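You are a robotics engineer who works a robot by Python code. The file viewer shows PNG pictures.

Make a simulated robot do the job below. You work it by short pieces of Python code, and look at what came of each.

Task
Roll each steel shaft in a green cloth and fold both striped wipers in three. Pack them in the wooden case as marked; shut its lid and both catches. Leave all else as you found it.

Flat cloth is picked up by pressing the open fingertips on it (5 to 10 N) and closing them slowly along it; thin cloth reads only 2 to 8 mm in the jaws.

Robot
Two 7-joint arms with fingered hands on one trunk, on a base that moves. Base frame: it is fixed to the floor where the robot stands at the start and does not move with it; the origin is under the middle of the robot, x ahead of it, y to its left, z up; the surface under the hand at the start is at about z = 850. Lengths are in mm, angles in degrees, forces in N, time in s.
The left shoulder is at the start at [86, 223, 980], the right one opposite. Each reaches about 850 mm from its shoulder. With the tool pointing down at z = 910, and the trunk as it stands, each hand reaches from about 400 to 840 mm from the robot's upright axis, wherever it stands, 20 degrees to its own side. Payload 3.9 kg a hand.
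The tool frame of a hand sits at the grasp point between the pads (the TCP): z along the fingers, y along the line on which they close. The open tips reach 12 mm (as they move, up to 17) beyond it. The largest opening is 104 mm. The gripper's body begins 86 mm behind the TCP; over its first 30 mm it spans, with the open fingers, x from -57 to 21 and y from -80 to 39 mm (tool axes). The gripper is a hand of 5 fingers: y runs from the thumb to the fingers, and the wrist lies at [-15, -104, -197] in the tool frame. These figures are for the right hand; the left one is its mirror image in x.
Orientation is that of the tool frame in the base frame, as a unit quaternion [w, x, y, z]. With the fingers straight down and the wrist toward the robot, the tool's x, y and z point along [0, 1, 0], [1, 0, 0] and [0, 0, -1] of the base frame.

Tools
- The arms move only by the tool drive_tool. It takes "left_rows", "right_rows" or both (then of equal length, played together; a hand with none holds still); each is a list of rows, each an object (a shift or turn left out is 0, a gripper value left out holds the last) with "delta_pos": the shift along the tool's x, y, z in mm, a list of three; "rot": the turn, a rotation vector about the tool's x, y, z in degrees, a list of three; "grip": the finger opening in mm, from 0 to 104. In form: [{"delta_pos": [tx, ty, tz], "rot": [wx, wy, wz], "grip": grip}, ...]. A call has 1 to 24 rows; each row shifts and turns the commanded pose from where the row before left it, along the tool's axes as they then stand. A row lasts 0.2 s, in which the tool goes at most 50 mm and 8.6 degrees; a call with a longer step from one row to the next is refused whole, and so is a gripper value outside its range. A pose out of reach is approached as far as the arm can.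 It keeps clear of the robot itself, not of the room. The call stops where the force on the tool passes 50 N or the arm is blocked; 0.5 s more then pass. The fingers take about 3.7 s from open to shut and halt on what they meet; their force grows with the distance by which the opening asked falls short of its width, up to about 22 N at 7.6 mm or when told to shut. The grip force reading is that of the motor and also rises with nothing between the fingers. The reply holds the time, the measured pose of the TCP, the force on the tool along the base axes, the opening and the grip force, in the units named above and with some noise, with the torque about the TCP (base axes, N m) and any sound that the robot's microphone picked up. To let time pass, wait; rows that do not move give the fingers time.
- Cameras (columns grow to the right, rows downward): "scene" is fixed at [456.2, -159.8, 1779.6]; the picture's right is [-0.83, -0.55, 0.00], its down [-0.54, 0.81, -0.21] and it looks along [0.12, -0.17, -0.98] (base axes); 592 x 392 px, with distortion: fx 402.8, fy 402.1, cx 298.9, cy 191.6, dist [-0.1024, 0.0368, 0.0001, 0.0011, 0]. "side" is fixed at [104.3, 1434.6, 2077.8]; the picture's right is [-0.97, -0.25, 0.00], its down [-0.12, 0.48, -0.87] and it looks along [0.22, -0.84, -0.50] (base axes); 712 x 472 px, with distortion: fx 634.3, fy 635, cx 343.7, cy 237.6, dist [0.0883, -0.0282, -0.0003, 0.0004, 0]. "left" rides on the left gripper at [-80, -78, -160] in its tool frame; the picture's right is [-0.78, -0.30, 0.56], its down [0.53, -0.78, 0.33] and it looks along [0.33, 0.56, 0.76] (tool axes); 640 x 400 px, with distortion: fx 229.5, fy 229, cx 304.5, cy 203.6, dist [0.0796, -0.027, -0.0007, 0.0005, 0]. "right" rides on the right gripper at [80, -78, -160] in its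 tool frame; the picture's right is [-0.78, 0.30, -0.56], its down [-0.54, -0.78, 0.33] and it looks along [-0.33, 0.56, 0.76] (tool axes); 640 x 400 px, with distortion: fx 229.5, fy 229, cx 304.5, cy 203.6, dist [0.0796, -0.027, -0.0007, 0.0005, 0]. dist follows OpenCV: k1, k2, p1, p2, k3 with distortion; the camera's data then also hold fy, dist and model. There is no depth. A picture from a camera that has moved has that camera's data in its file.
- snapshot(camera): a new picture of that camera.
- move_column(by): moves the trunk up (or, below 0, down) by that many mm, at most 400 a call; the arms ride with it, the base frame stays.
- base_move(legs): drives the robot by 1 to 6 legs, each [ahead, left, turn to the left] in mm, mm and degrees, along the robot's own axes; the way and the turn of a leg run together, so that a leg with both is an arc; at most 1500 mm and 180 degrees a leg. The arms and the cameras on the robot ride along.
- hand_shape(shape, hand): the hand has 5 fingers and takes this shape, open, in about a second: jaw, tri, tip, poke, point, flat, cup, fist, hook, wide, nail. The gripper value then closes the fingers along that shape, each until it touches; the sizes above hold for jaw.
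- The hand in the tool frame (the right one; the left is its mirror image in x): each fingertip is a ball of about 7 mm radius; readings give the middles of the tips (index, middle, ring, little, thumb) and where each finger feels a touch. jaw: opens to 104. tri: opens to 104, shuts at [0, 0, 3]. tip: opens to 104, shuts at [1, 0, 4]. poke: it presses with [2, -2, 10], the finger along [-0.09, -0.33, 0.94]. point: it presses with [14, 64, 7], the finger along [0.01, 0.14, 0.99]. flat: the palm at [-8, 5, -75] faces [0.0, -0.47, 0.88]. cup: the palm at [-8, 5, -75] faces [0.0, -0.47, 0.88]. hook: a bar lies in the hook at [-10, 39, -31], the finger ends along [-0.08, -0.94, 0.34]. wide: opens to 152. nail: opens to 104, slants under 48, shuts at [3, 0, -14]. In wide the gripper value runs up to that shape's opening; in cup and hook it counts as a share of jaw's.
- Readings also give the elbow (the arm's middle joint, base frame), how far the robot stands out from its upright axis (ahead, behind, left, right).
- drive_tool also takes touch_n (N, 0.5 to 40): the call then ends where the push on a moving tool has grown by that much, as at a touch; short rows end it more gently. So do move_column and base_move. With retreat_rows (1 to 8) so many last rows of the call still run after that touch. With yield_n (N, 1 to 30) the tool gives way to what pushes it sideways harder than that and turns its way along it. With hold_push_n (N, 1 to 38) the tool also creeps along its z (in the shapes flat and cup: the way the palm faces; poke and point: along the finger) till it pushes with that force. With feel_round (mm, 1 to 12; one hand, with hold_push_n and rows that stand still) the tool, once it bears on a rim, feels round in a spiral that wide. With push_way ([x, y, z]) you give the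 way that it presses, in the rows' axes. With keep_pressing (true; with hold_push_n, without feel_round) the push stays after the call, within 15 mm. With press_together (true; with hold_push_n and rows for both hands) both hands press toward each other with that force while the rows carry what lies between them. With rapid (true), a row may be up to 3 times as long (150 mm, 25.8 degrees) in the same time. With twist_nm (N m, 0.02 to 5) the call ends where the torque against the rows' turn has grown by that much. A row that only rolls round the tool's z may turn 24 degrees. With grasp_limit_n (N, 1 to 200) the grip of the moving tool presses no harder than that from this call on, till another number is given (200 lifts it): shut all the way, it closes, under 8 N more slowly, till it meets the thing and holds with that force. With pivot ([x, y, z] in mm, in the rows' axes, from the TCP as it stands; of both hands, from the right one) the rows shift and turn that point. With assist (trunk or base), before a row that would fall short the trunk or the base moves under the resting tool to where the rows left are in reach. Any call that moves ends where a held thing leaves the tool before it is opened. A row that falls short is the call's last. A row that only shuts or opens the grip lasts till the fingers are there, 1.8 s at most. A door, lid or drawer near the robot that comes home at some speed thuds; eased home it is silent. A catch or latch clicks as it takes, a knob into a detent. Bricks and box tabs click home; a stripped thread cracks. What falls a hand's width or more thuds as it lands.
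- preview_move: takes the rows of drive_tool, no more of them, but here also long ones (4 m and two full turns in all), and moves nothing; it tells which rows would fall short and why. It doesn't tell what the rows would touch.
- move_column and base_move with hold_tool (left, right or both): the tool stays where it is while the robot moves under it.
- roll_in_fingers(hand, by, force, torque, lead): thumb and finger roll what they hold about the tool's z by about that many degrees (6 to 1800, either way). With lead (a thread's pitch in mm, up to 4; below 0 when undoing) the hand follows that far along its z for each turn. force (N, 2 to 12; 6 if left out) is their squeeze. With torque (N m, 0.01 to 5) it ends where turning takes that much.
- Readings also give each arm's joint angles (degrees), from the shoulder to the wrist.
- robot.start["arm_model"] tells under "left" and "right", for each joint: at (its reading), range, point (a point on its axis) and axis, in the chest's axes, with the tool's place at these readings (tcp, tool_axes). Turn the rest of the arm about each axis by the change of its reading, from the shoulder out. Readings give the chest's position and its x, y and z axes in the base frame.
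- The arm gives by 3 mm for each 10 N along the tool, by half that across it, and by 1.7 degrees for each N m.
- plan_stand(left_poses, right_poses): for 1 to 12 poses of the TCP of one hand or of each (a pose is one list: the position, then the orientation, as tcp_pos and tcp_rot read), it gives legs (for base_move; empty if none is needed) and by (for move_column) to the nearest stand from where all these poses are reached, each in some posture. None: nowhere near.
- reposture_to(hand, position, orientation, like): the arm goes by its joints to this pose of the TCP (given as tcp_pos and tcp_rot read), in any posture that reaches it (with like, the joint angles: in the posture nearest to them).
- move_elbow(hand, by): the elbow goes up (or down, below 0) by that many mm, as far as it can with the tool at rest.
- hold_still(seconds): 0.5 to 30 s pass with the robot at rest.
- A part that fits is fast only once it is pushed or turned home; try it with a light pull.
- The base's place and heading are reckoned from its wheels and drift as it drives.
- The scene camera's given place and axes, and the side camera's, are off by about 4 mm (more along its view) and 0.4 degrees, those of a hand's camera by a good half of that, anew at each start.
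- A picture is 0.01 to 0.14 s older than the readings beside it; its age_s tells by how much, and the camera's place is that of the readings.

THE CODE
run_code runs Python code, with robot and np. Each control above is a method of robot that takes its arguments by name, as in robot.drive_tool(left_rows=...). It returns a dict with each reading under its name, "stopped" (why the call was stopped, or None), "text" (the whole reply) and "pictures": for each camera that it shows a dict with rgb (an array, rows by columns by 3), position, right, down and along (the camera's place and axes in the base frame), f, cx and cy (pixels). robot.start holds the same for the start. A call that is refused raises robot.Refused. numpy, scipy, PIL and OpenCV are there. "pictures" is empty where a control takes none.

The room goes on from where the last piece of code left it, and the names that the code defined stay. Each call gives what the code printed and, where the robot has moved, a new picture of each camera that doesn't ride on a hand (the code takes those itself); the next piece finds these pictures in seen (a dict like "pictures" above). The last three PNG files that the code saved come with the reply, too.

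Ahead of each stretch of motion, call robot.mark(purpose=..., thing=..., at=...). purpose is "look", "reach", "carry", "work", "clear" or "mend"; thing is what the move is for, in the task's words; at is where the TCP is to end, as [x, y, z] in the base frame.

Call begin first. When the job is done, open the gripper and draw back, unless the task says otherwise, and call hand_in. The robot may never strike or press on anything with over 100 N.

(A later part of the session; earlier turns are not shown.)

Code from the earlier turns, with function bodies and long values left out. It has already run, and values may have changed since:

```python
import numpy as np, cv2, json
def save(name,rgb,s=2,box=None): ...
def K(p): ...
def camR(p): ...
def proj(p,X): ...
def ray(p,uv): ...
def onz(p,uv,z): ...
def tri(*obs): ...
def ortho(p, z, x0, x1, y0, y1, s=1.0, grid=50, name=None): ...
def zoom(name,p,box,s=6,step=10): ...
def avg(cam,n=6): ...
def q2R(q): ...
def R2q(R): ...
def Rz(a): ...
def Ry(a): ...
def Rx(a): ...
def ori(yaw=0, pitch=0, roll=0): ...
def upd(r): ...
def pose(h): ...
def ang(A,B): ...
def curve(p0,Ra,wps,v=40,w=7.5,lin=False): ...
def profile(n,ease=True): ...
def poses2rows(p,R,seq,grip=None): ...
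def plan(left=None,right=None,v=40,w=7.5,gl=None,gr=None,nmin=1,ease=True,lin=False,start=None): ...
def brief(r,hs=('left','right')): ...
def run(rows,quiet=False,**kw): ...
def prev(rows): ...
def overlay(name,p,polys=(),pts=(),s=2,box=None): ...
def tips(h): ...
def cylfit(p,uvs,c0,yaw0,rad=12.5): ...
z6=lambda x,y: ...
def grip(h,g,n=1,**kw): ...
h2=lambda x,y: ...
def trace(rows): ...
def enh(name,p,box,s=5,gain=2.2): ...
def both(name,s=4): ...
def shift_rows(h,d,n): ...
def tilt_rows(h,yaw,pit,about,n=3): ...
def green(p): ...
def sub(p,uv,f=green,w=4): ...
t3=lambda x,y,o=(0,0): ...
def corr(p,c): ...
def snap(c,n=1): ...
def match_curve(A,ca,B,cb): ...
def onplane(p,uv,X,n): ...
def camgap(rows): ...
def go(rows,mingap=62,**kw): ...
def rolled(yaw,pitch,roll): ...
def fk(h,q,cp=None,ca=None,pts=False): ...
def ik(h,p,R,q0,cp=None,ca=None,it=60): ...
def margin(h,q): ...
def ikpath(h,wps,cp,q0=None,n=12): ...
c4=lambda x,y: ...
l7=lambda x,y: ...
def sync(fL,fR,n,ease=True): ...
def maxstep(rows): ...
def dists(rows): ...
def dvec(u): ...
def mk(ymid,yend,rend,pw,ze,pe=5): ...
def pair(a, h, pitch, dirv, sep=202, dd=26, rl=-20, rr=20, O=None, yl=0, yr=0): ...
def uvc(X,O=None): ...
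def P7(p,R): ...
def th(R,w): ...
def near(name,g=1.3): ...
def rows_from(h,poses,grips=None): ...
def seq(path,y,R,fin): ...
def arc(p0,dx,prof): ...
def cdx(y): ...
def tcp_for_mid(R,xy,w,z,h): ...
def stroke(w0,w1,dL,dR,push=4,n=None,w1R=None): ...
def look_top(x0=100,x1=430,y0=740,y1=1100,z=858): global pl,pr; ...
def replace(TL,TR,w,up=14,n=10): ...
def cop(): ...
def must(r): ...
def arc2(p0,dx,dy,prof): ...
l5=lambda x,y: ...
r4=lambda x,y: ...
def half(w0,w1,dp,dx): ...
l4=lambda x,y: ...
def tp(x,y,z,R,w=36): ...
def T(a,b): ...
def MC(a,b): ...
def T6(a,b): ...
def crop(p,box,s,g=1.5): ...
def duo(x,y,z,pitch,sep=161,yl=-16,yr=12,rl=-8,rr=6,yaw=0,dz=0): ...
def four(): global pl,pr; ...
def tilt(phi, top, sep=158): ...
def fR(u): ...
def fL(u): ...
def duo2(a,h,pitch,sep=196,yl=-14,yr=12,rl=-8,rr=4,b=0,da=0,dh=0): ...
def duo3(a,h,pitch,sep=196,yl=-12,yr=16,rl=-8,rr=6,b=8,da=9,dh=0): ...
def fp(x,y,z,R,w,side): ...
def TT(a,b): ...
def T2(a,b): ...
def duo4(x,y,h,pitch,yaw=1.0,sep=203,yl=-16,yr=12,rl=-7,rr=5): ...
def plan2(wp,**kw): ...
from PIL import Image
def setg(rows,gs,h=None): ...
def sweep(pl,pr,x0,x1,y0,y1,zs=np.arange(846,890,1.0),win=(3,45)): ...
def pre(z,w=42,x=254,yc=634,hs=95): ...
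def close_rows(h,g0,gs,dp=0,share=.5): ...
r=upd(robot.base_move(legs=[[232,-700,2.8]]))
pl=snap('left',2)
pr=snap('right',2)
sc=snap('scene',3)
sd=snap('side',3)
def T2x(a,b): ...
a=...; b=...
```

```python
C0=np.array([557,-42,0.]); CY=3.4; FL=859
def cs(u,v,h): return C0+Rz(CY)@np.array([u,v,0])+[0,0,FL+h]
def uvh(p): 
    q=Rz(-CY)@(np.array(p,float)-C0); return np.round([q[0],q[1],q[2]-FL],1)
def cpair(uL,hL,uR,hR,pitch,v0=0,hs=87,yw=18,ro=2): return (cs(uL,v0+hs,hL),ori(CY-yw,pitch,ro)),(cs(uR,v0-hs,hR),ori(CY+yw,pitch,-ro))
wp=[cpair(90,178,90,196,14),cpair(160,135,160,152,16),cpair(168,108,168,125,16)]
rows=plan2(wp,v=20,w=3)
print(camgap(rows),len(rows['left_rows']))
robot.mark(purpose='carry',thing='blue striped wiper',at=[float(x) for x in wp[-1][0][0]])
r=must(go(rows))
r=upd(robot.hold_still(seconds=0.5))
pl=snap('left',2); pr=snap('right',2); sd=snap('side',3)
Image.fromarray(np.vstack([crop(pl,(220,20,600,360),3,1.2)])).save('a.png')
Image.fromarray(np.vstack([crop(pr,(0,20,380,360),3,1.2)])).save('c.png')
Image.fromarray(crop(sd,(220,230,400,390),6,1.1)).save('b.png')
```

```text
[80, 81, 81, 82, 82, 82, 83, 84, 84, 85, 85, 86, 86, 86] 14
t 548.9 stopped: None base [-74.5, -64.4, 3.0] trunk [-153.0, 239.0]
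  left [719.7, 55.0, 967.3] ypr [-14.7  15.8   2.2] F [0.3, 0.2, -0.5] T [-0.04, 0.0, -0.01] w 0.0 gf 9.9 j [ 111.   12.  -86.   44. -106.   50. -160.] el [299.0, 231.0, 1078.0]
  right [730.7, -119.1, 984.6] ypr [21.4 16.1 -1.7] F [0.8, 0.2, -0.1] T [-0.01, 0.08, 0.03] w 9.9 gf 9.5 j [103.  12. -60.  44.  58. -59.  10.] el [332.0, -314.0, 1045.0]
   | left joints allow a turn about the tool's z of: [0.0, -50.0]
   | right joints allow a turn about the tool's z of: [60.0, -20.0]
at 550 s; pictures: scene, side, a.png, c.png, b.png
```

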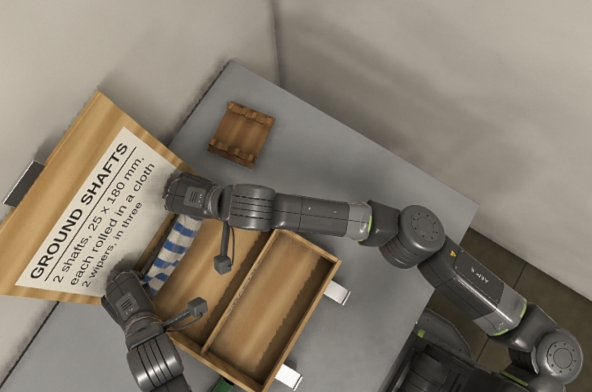

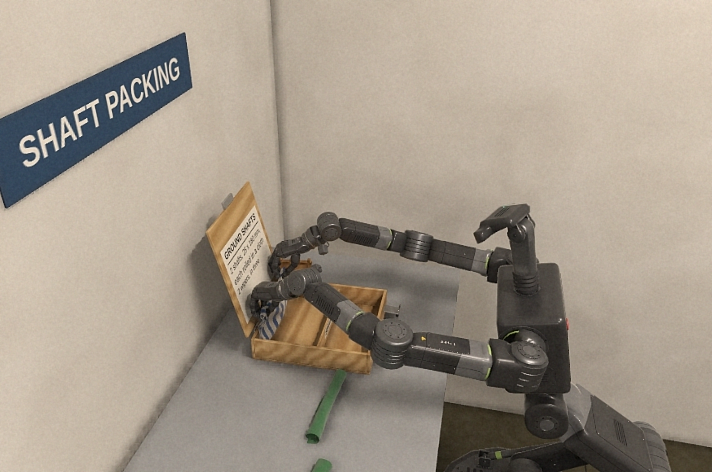

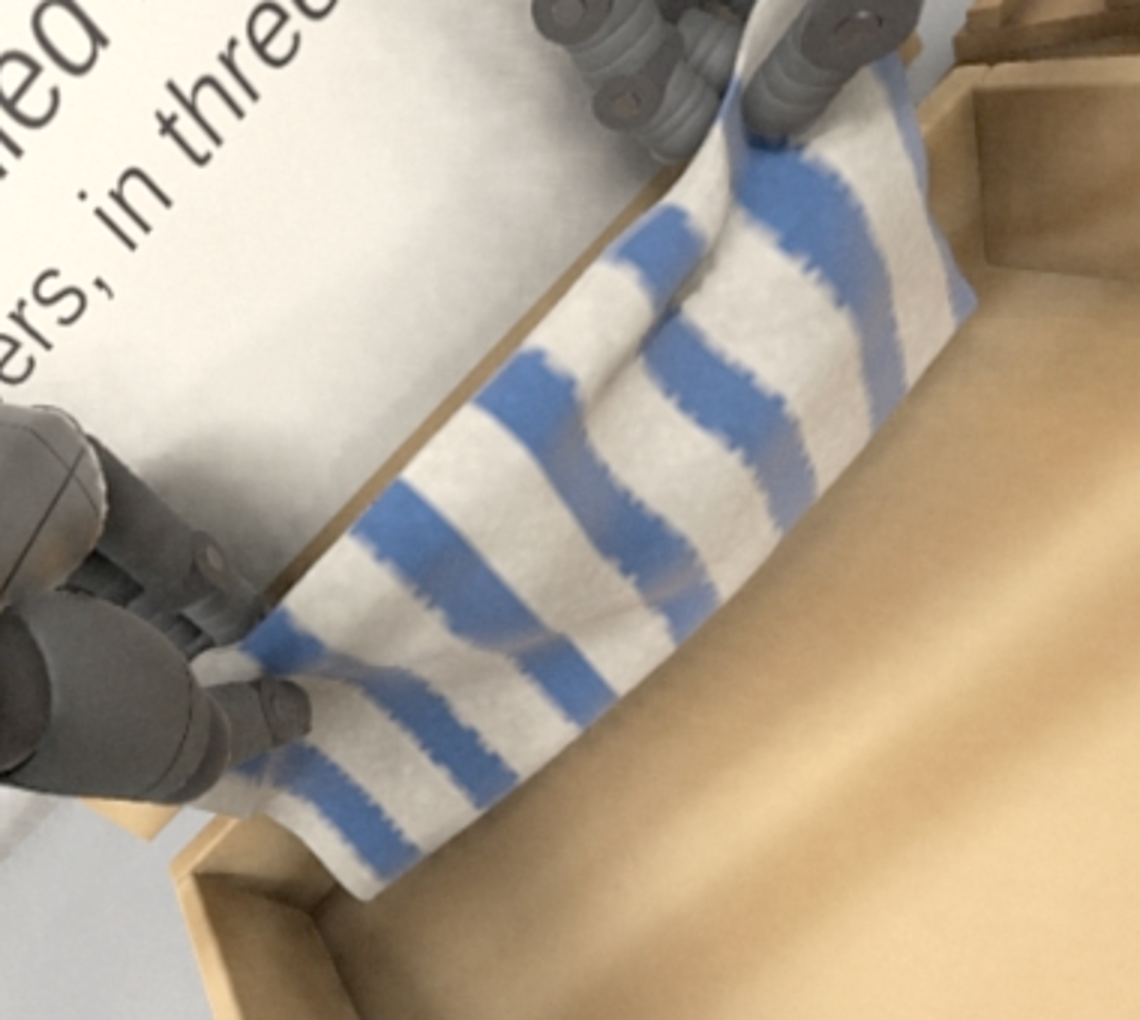

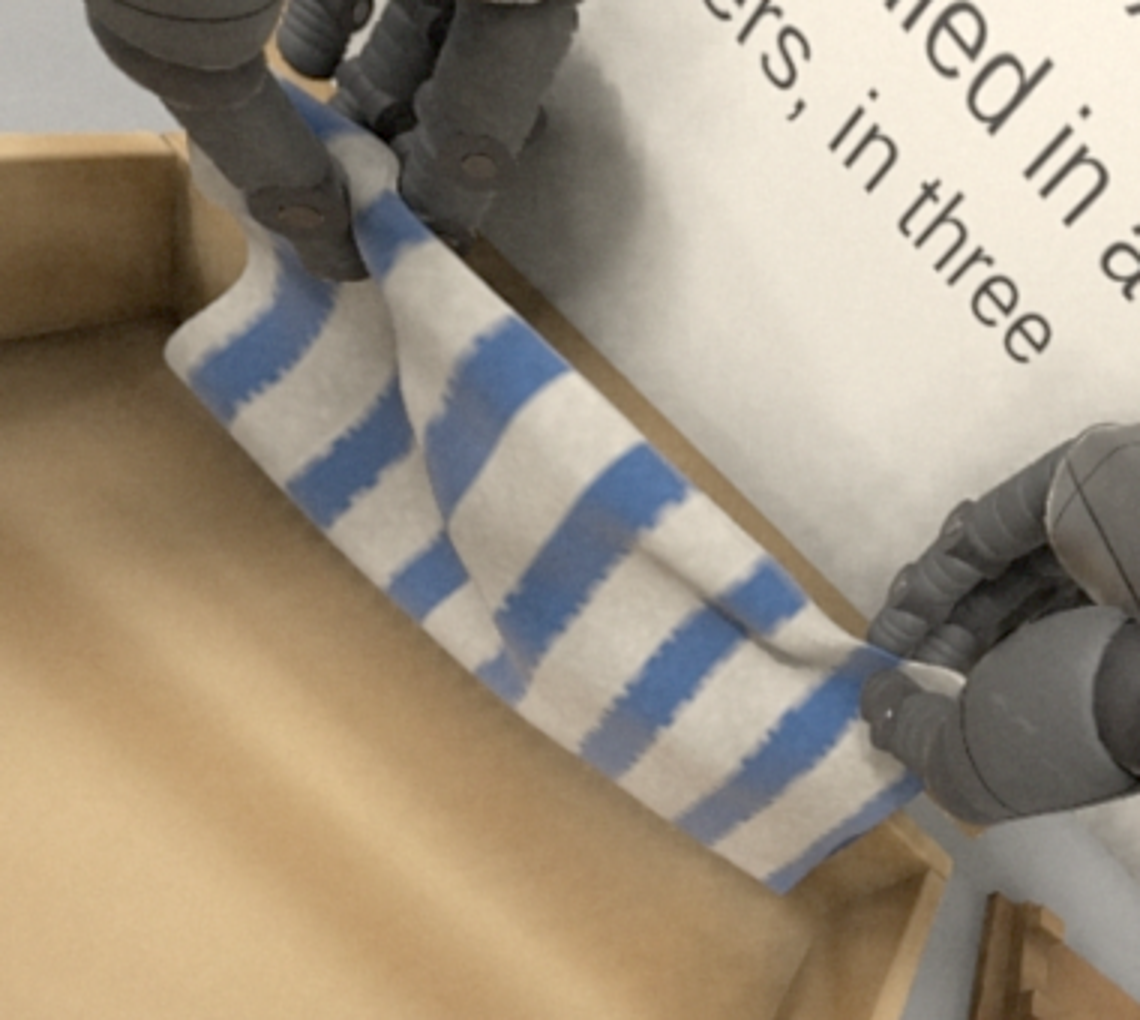

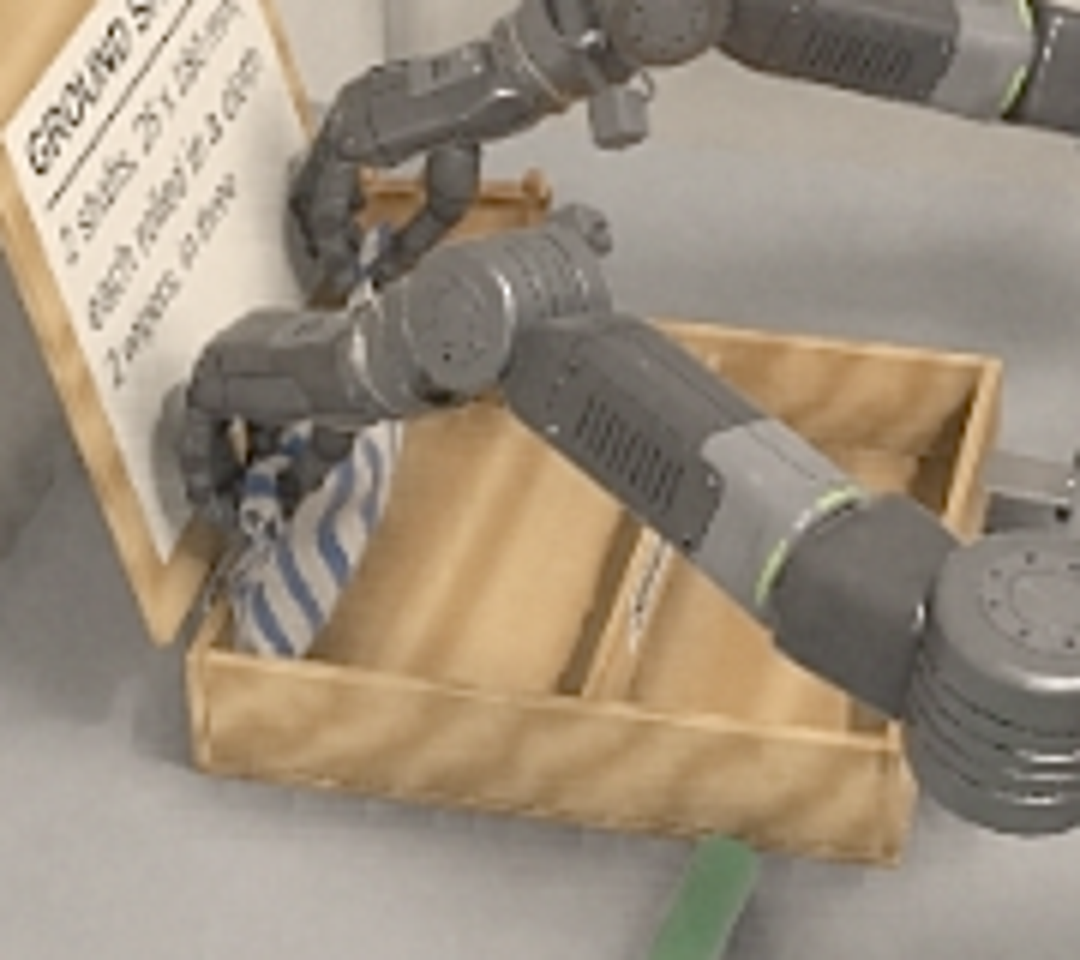

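```python
def TC(a,b,bl=(220,20),br=(0,20),s=3):
    X,e=tri((pl,(bl[0]+(a[0]+.5)/s-.5,bl[1]+(a[1]+.5)/s-.5)),(pr,(br[0]+(b[0]+.5)/s-.5,br[1]+(b[1]+.5)/s-.5))); return uvh(X),e[0]
for a,b in [((368,898),(166,355)),((420,851),(232,422)),((520,775),(330,528)),((620,697),(424,624)),((722,602),(516,706)),((818,497),(620,780)),((907,390),(712,846)),((977,297),(782,892))]: print(TC(a,b))
print('floor BL',TC((315,912),(174,313)),'floor BR',TC((988,266),(810,935)),'rim in BL',TC((190,876),(176,152)),'rim in BR',TC((975,85),(925,870)))
print(uvh(pose('left')[0]),uvh(pose('right')[0]))
```

```text
(array([154.2, 128.6,  19.1]), np.float64(0.8))
(array([156.4, 106.2,  12.9]), np.float64(0.4))
(array([153.3,  64. ,  10.4]), np.float64(0.6))
(array([152.2,  23.5,   6.4]), np.float64(0.8))
(array([148.7, -17. ,  14.1]), np.float64(0.7))
(array([153.9, -58.7,  13. ]), np.float64(1.1))
(array([159.6, -98.9,  12.8]), np.float64(0.8))
(array([ 162.5, -128.8,   18.1]), np.float64(0.4))
floor BL (array([176.9, 158.4,  -1.4]), np.float64(1.4)) floor BR (array([ 173.5, -153.9,    0. ]), np.float64(4.1)) rim in BL (array([181. , 166.4,  57. ]), np.float64(0.3)) rim in BR (array([ 175.5, -151.8,   67.6]), np.float64(0.3))
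[168.3  87.1 108.1] [168.9 -87.5 125.5]
at 550 s; pictures: none, as the robot has not moved
```

```python
wp=[cpair(161,94,161,110,16),cpair(136,80,136,96,17),cpair(109,58,108,74,18),cpair(86,36,81,49,18)]
rows=plan2(wp,v=10,w=3)
robot.mark(purpose='carry',thing='blue striped wiper',at=[float(x) for x in cs(73,87,21)])
r=must(go(rows))
def caseview(z=864):
    global pl,pr,sd,sc
    pl=snap('left',2); pr=snap('right',2); sd=snap('side',3); sc=snap('scene',3)
    Image.fromarray(np.vstack([crop(pl,(240,60,600,330),3,1.2),crop(pr,(10,60,370,330),3,1.2)])).save('a.png')
    Image.fromarray(np.hstack([crop(sd,(235,250,375,390),6,1.1),crop(sc,(115,170,315,380),4,1.1)])).save('b.png')
caseview()
```

```text
t 553.2 stopped: None base [-74.5, -64.3, 3.0] trunk [-153.0, 239.0]
  left [637.4, 49.3, 894.8] ypr [-14.5  18.    1.6] F [0.3, 0.0, -0.1] T [0.0, 0.04, 0.01] w 0.0 gf 9.7 j [ 106.   28.  -92.   82. -127.   50. -129.] el [272.0, 318.0, 1048.0]
  right [642.2, -124.4, 907.9] ypr [21.4 17.9 -2.4] F [0.5, 0.2, -0.1] T [0.0, 0.04, 0.01] w 9.9 gf 10.0 j [ 90.  29. -64.  84.  46. -63.  34.] el [304.0, -408.0, 972.0]
   | left joints allow a turn about the tool's z of: [20.0, -110.0]
   | right joints allow a turn about the tool's z of: [120.0, -80.0]
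at 553 s; pictures: scene, side, a.png, b.png
```

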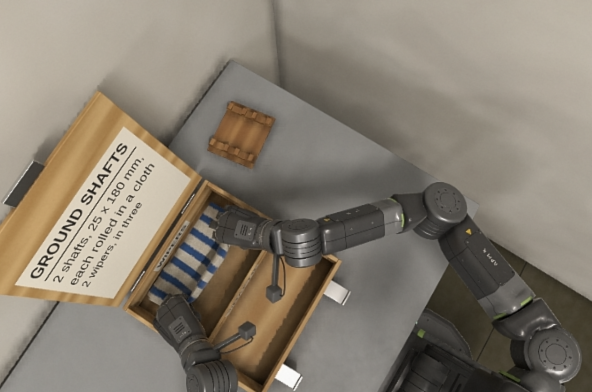

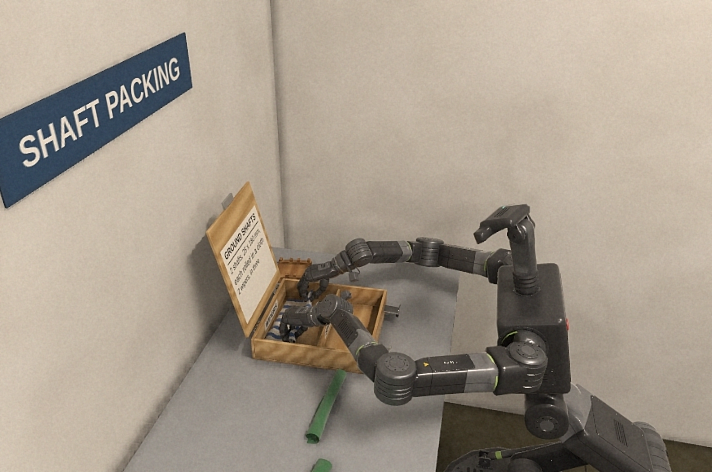

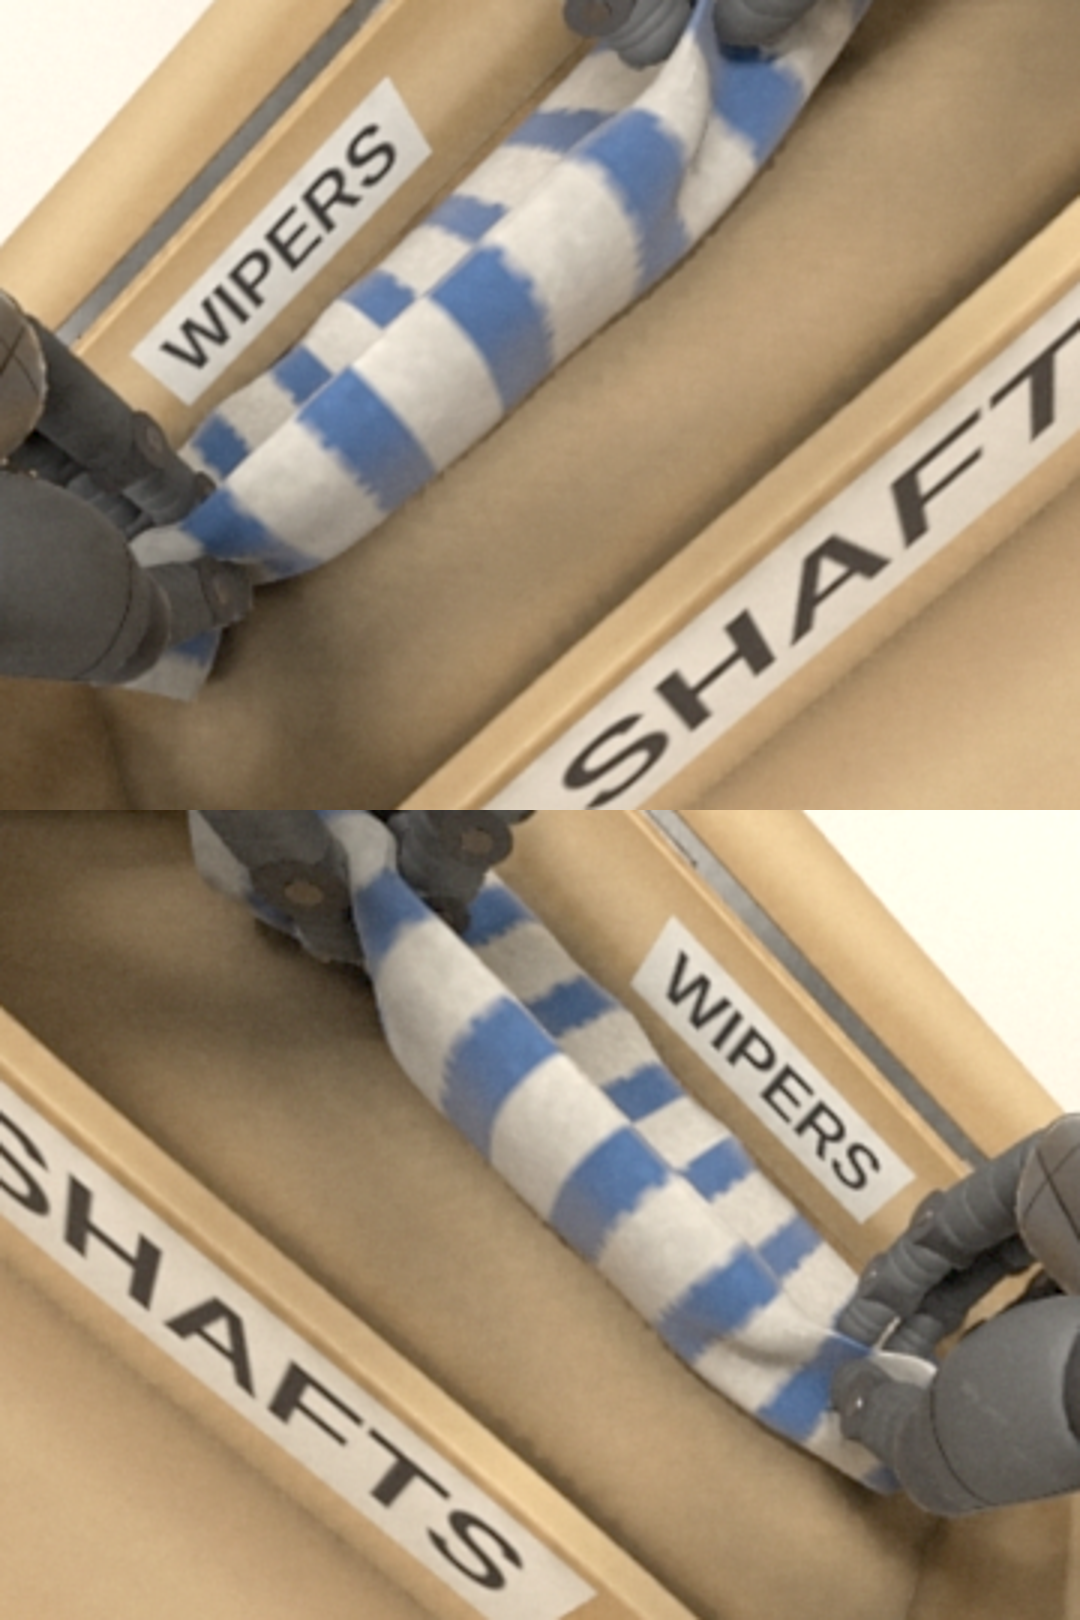

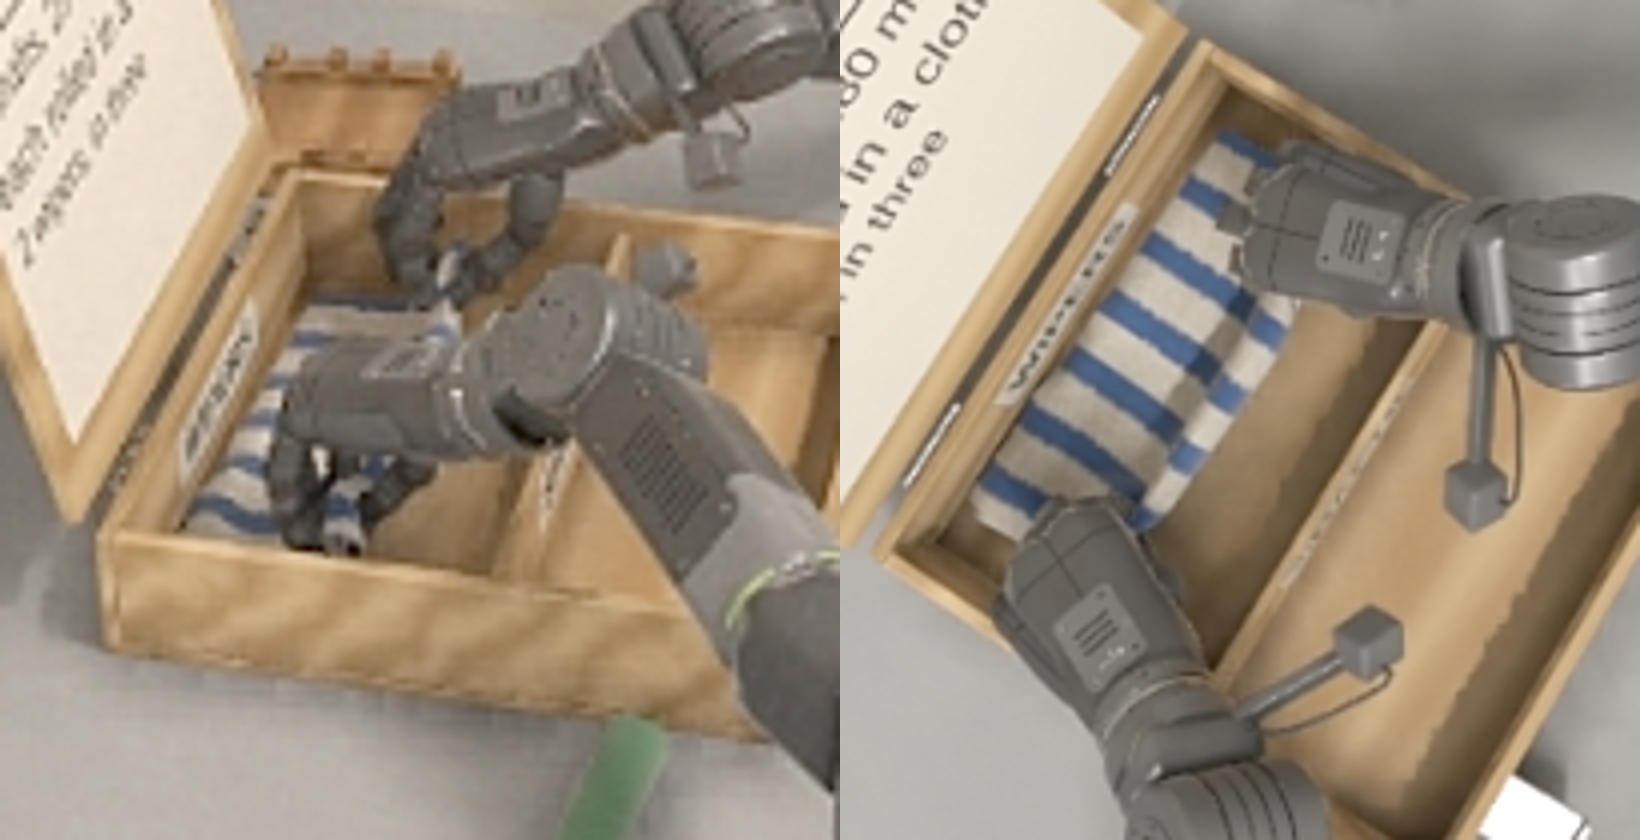

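```python
wp=[cpair(76,25,66,33,19),cpair(66,19,56,24,20)]
rows=plan2(wp,v=7,w=3)
r=must(go(rows,touch_n=5))
caseview()
print(uvh(pose('left')[0]),uvh(pose('right')[0]))
```

```text
t 555.5 stopped: None base [-74.5, -64.3, 3.0] trunk [-153.0, 239.0]
  left [617.6, 49.7, 878.3] ypr [-14.6  20.1   1.9] F [0.6, -0.2, -0.4] T [0.01, 0.01, 0.01] w 0.0 gf 9.4 j [ 104.   31.  -92.   89. -135.   50. -122.] el [264.0, 334.0, 1035.0]
  right [617.9, -125.4, 883.1] ypr [21.6 19.9 -1.8] F [0.6, 0.5, 0.1] T [-0.04, 0.07, -0.01] w 9.2 gf 9.5 j [ 85.  33. -63.  92.  41. -62.  39.] el [290.0, -428.0, 950.0]
   | left joints allow a turn about the tool's z of: [20.0, -130.0]
   | right joints allow a turn about the tool's z of: [140.0, -110.0]
[65.9 87.9 19.3] [ 55.8 -86.9  24.1]
at 556 s; pictures: scene, side, a.png, b.png
```

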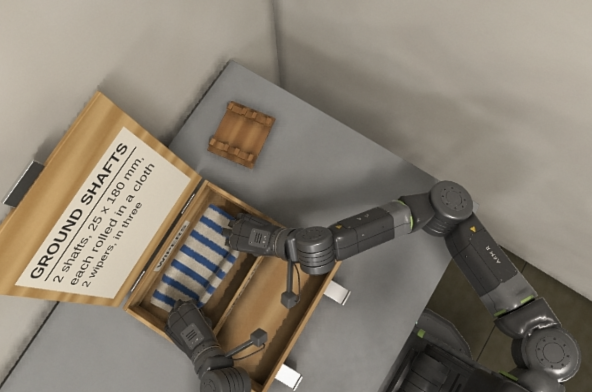

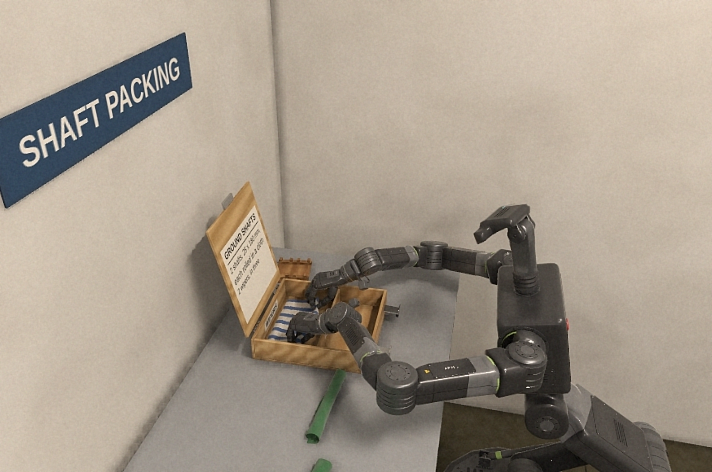

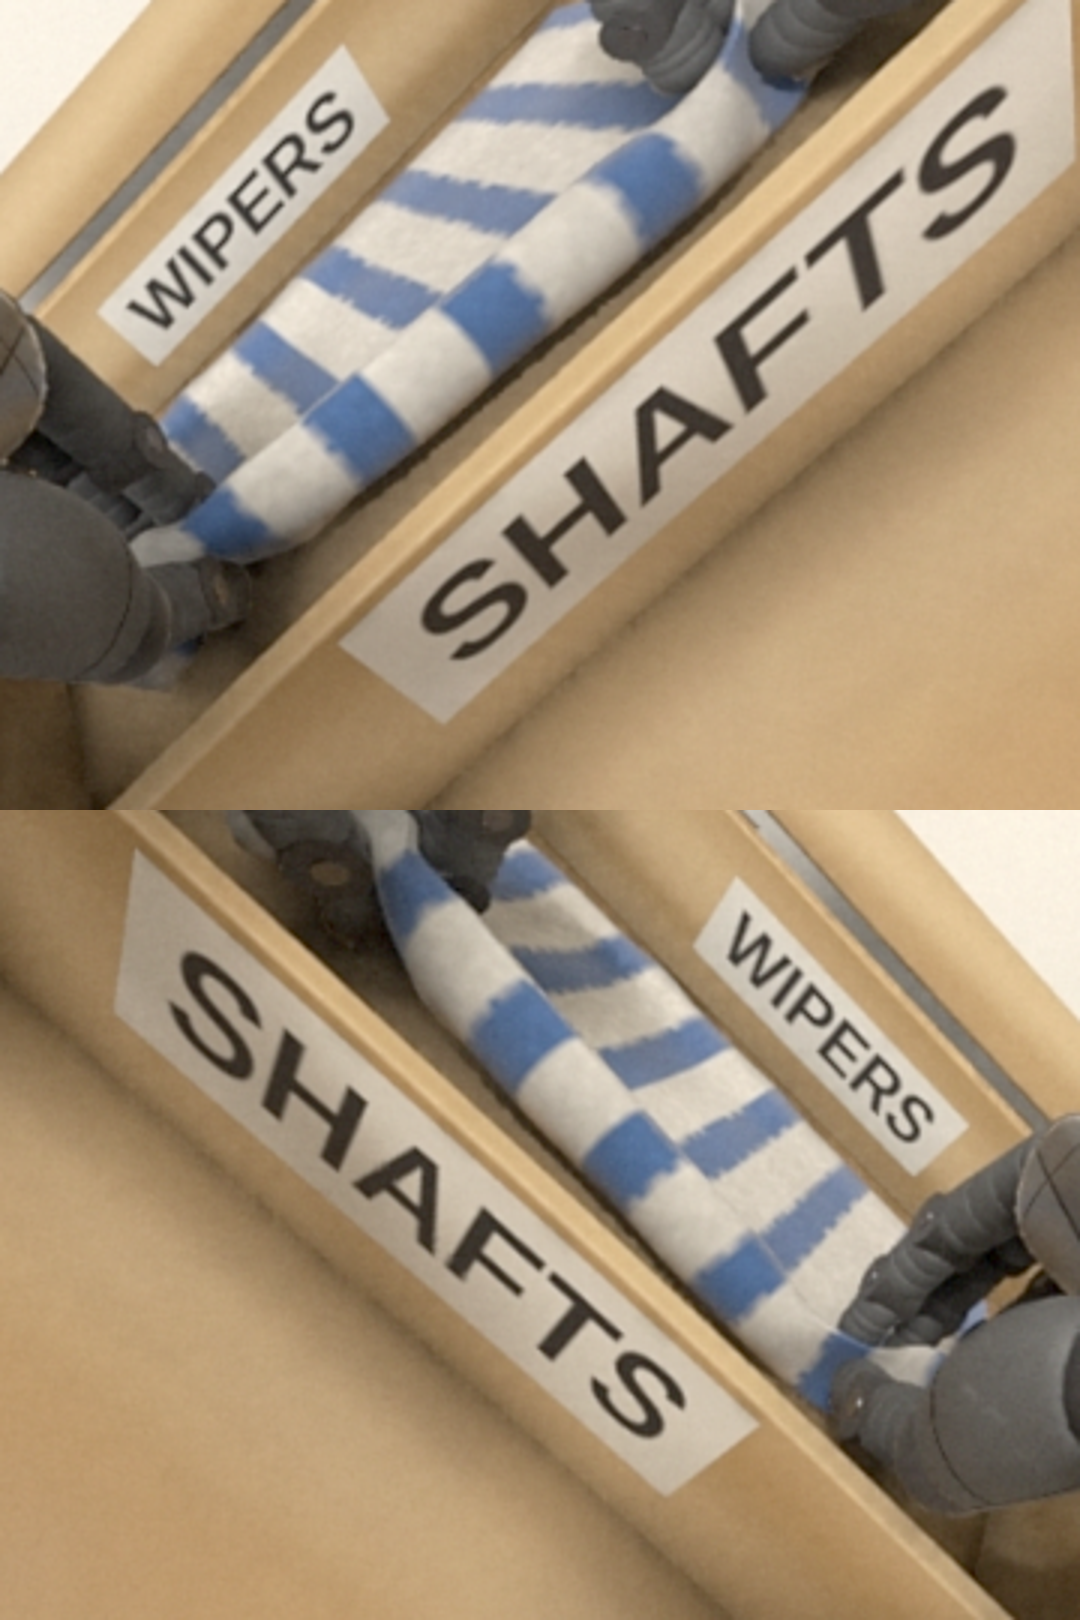

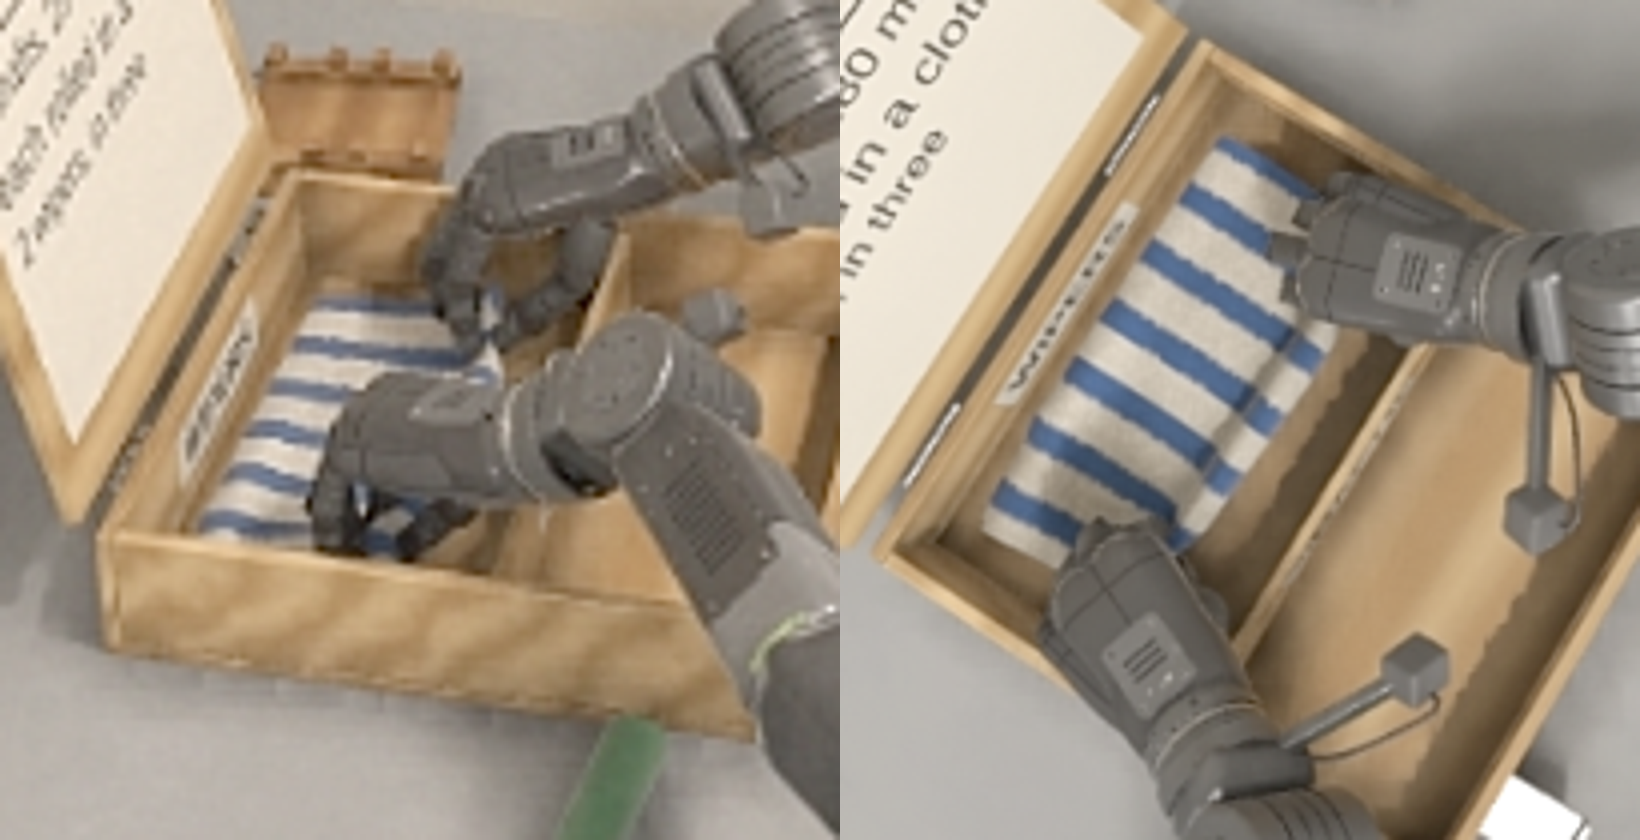

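```python
robot.mark(purpose='clear',thing='blue striped wiper',at=[float(x) for x in cs(30,87,110)])
rows=plan2([cpair(73,23,63,28,20,hs=85)],v=5,w=3,nmin=4,ease=False,gl=22,gr=24)
r=go(rows)
rows=plan2([cpair(55,39,47,44,20,hs=88),cpair(36,62,32,66,19,hs=92),cpair(28,110,28,110,15,hs=95)],v=12,w=3)
r=go(rows)
caseview()
```

```text
t 557.2 stopped: None base [-74.5, -64.4, 3.0] trunk [-153.0, 239.0]
  left [625.1, 46.9, 881.8] ypr [-14.6  20.    1.9] F [0.3, 0.1, -0.1] T [0.0, 0.02, 0.01] w 21.6 gf 0.1 j [ 104.   30.  -92.   87. -134.   50. -124.] el [267.0, 328.0, 1037.0]
  right [625.3, -123.3, 887.1] ypr [21.2 20.5 -2.2] F [0.7, 0.3, 0.4] T [-0.06, 0.1, 0.01] w 22.8 gf 0.2 j [ 85.  32. -63.  91.  40. -61.  39.] el [293.0, -422.0, 952.0]
   | left joints allow a turn about the tool's z of: [20.0, -120.0]
   | right joints allow a turn about the tool's z of: [130.0, -100.0]
t 559.8 stopped: None base [-74.5, -64.3, 3.0] trunk [-153.0, 239.0]
  left [579.4, 54.9, 968.4] ypr [-14.6  15.1   2.4] F [0.1, 0.0, -0.3] T [-0.01, -0.02, 0.02] w 21.4 gf 0.0 j [ 115.   33.  -90.   92. -118.   61. -130.] el [251.0, 341.0, 1092.0]
  right [590.8, -135.2, 969.3] ypr [21.6 14.8 -2. ] F [0.5, 0.2, 0.2] T [-0.02, 0.07, 0.01] w 22.8 gf 0.1 j [ 95.  33. -60.  93.  53. -75.  35.] el [299.0, -426.0, 1003.0]
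   | left joints allow a turn about the tool's z of: [20.0, -130.0]
   | right joints allow a turn about the tool's z of: [130.0, -100.0]
at 560 s; pictures: scene, side, a.png, b.png
```

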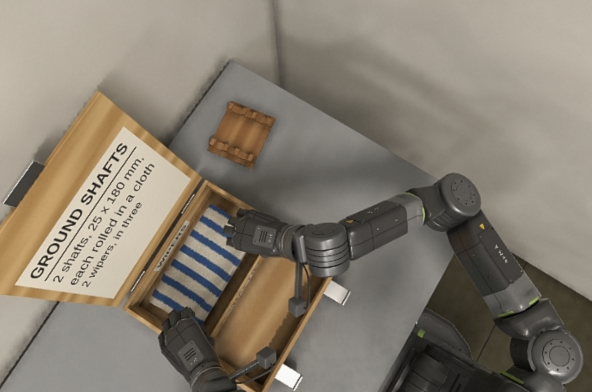

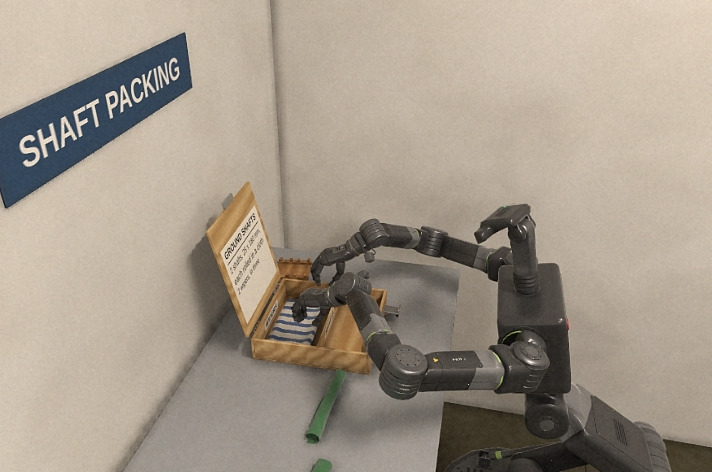

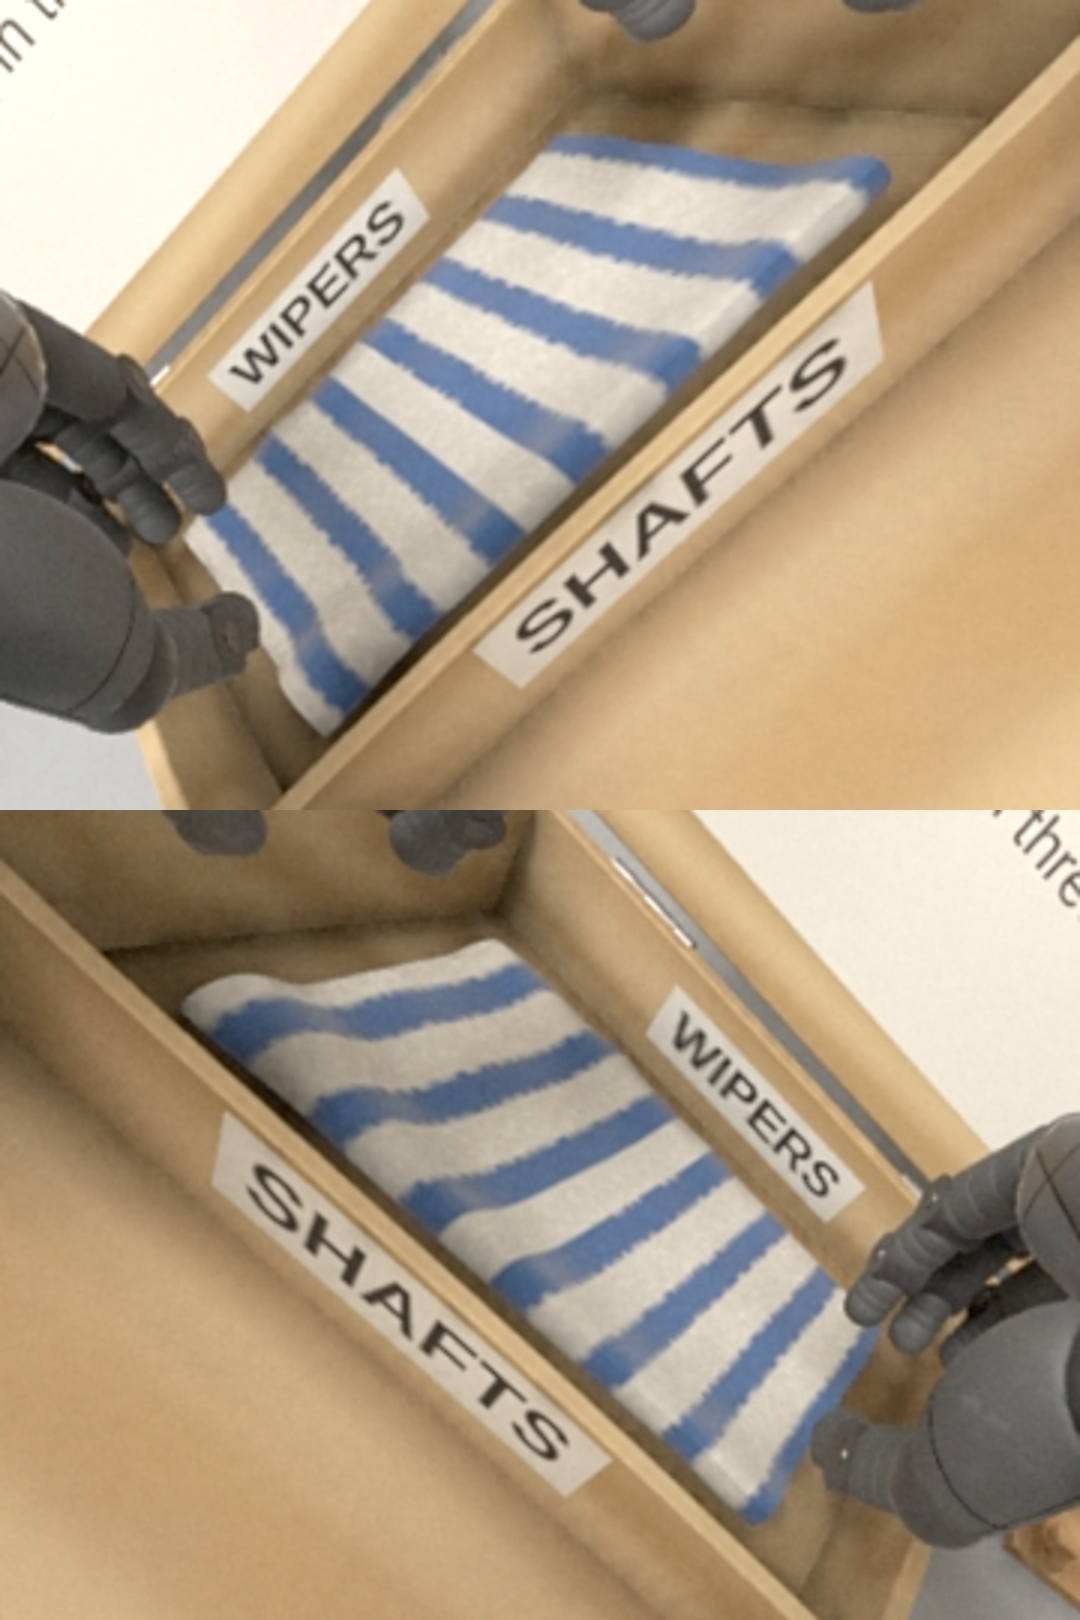

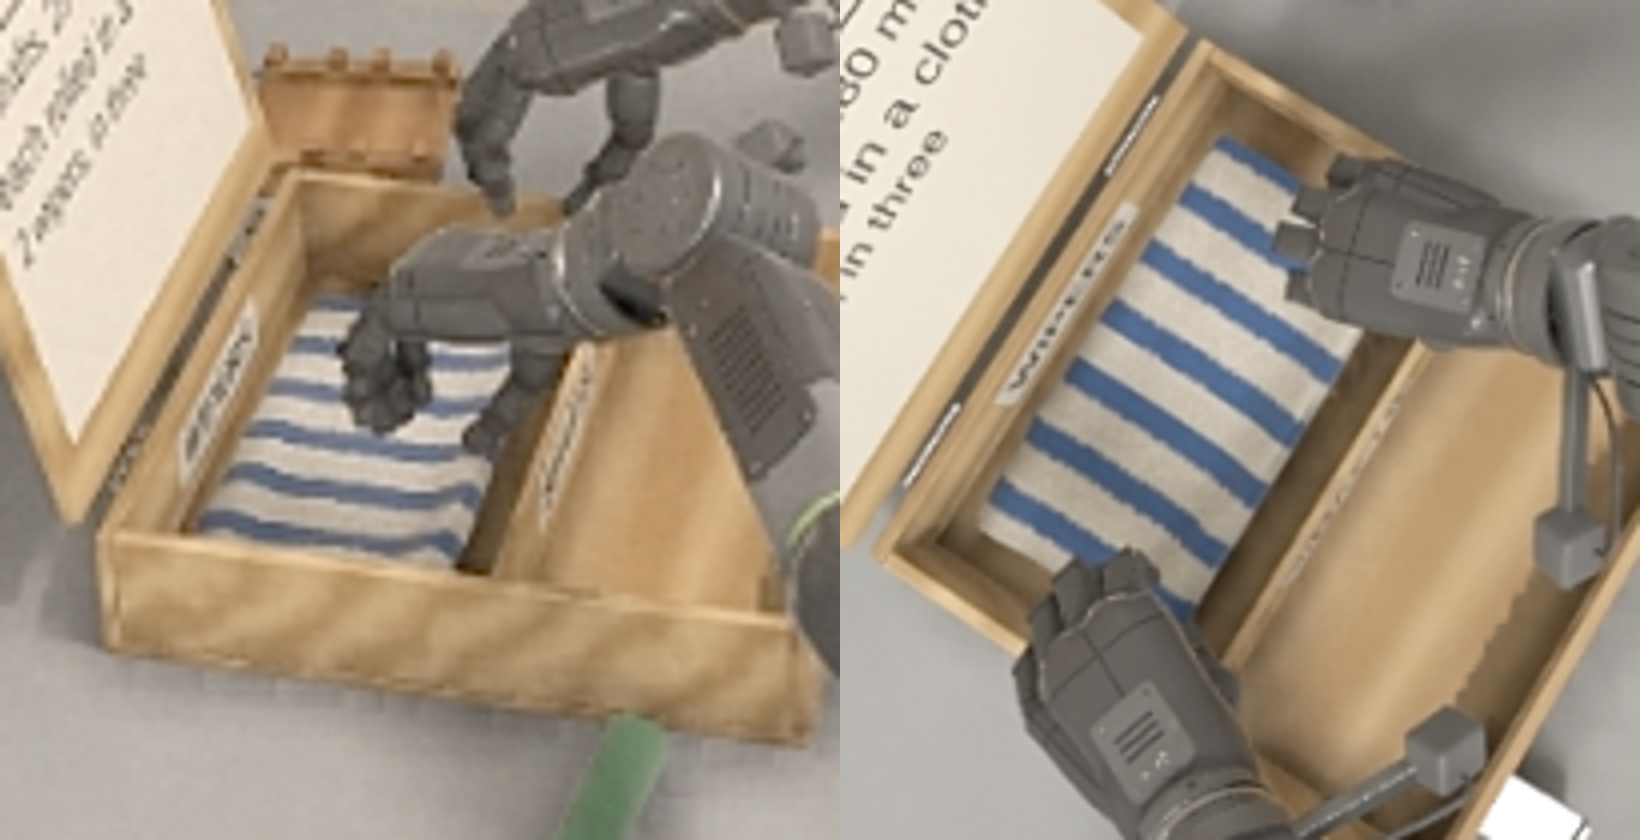

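```python
pl=snap('left',3); pr=snap('right',3)
Z,Q=sweep(pl,pr,560,750,-190,110,zs=np.arange(850,900,1.0),win=(3,36))
ys=list(range(70,-160,-25))
print('x   ',ys)
for x in range(730,578,-8):
    print(x,[ (int(Z[750-x,110-y]) if Q[750-x,110-y]>.85 else 0) for y in ys])
a=ortho(pl,862,540,760,-220,140,1.8,grid=25); b=ortho(pr,862,540,760,-220,140,1.8,grid=25)
Image.fromarray(np.hstack([a,b])).save('c.png')
```

```text
x    [70, 45, 20, -5, -30, -55, -80, -105, -130, -155]
730 [0, 880, 884, 879, 879, 880, 860, 860, 858, 861]
722 [0, 861, 863, 884, 863, 862, 861, 861, 861, 864]
714 [859, 864, 865, 864, 864, 863, 862, 861, 861, 864]
706 [862, 864, 864, 863, 863, 862, 861, 861, 861, 864]
698 [863, 862, 861, 860, 861, 861, 860, 861, 862, 864]
690 [860, 859, 859, 859, 861, 860, 860, 861, 861, 864]
682 [860, 859, 859, 859, 861, 861, 860, 861, 862, 864]
674 [859, 859, 859, 859, 860, 860, 860, 861, 861, 866]
666 [859, 860, 859, 859, 860, 860, 859, 860, 861, 864]
658 [860, 860, 859, 859, 859, 860, 859, 860, 861, 0]
650 [861, 860, 859, 859, 859, 860, 860, 860, 861, 0]
642 [860, 860, 858, 858, 859, 859, 860, 860, 861, 861]
634 [859, 859, 858, 858, 859, 859, 860, 861, 862, 862]
626 [859, 859, 858, 858, 859, 860, 861, 862, 862, 863]
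618 [861, 860, 860, 859, 860, 861, 863, 864, 865, 867]
610 [865, 864, 863, 863, 864, 865, 867, 868, 869, 872]
602 [869, 869, 868, 868, 869, 870, 871, 871, 872, 873]
594 [868, 869, 869, 869, 870, 869, 869, 863, 865, 872]
586 [864, 862, 863, 864, 863, 866, 870, 873, 878, 880]
at 560 s; pictures: c.png
```

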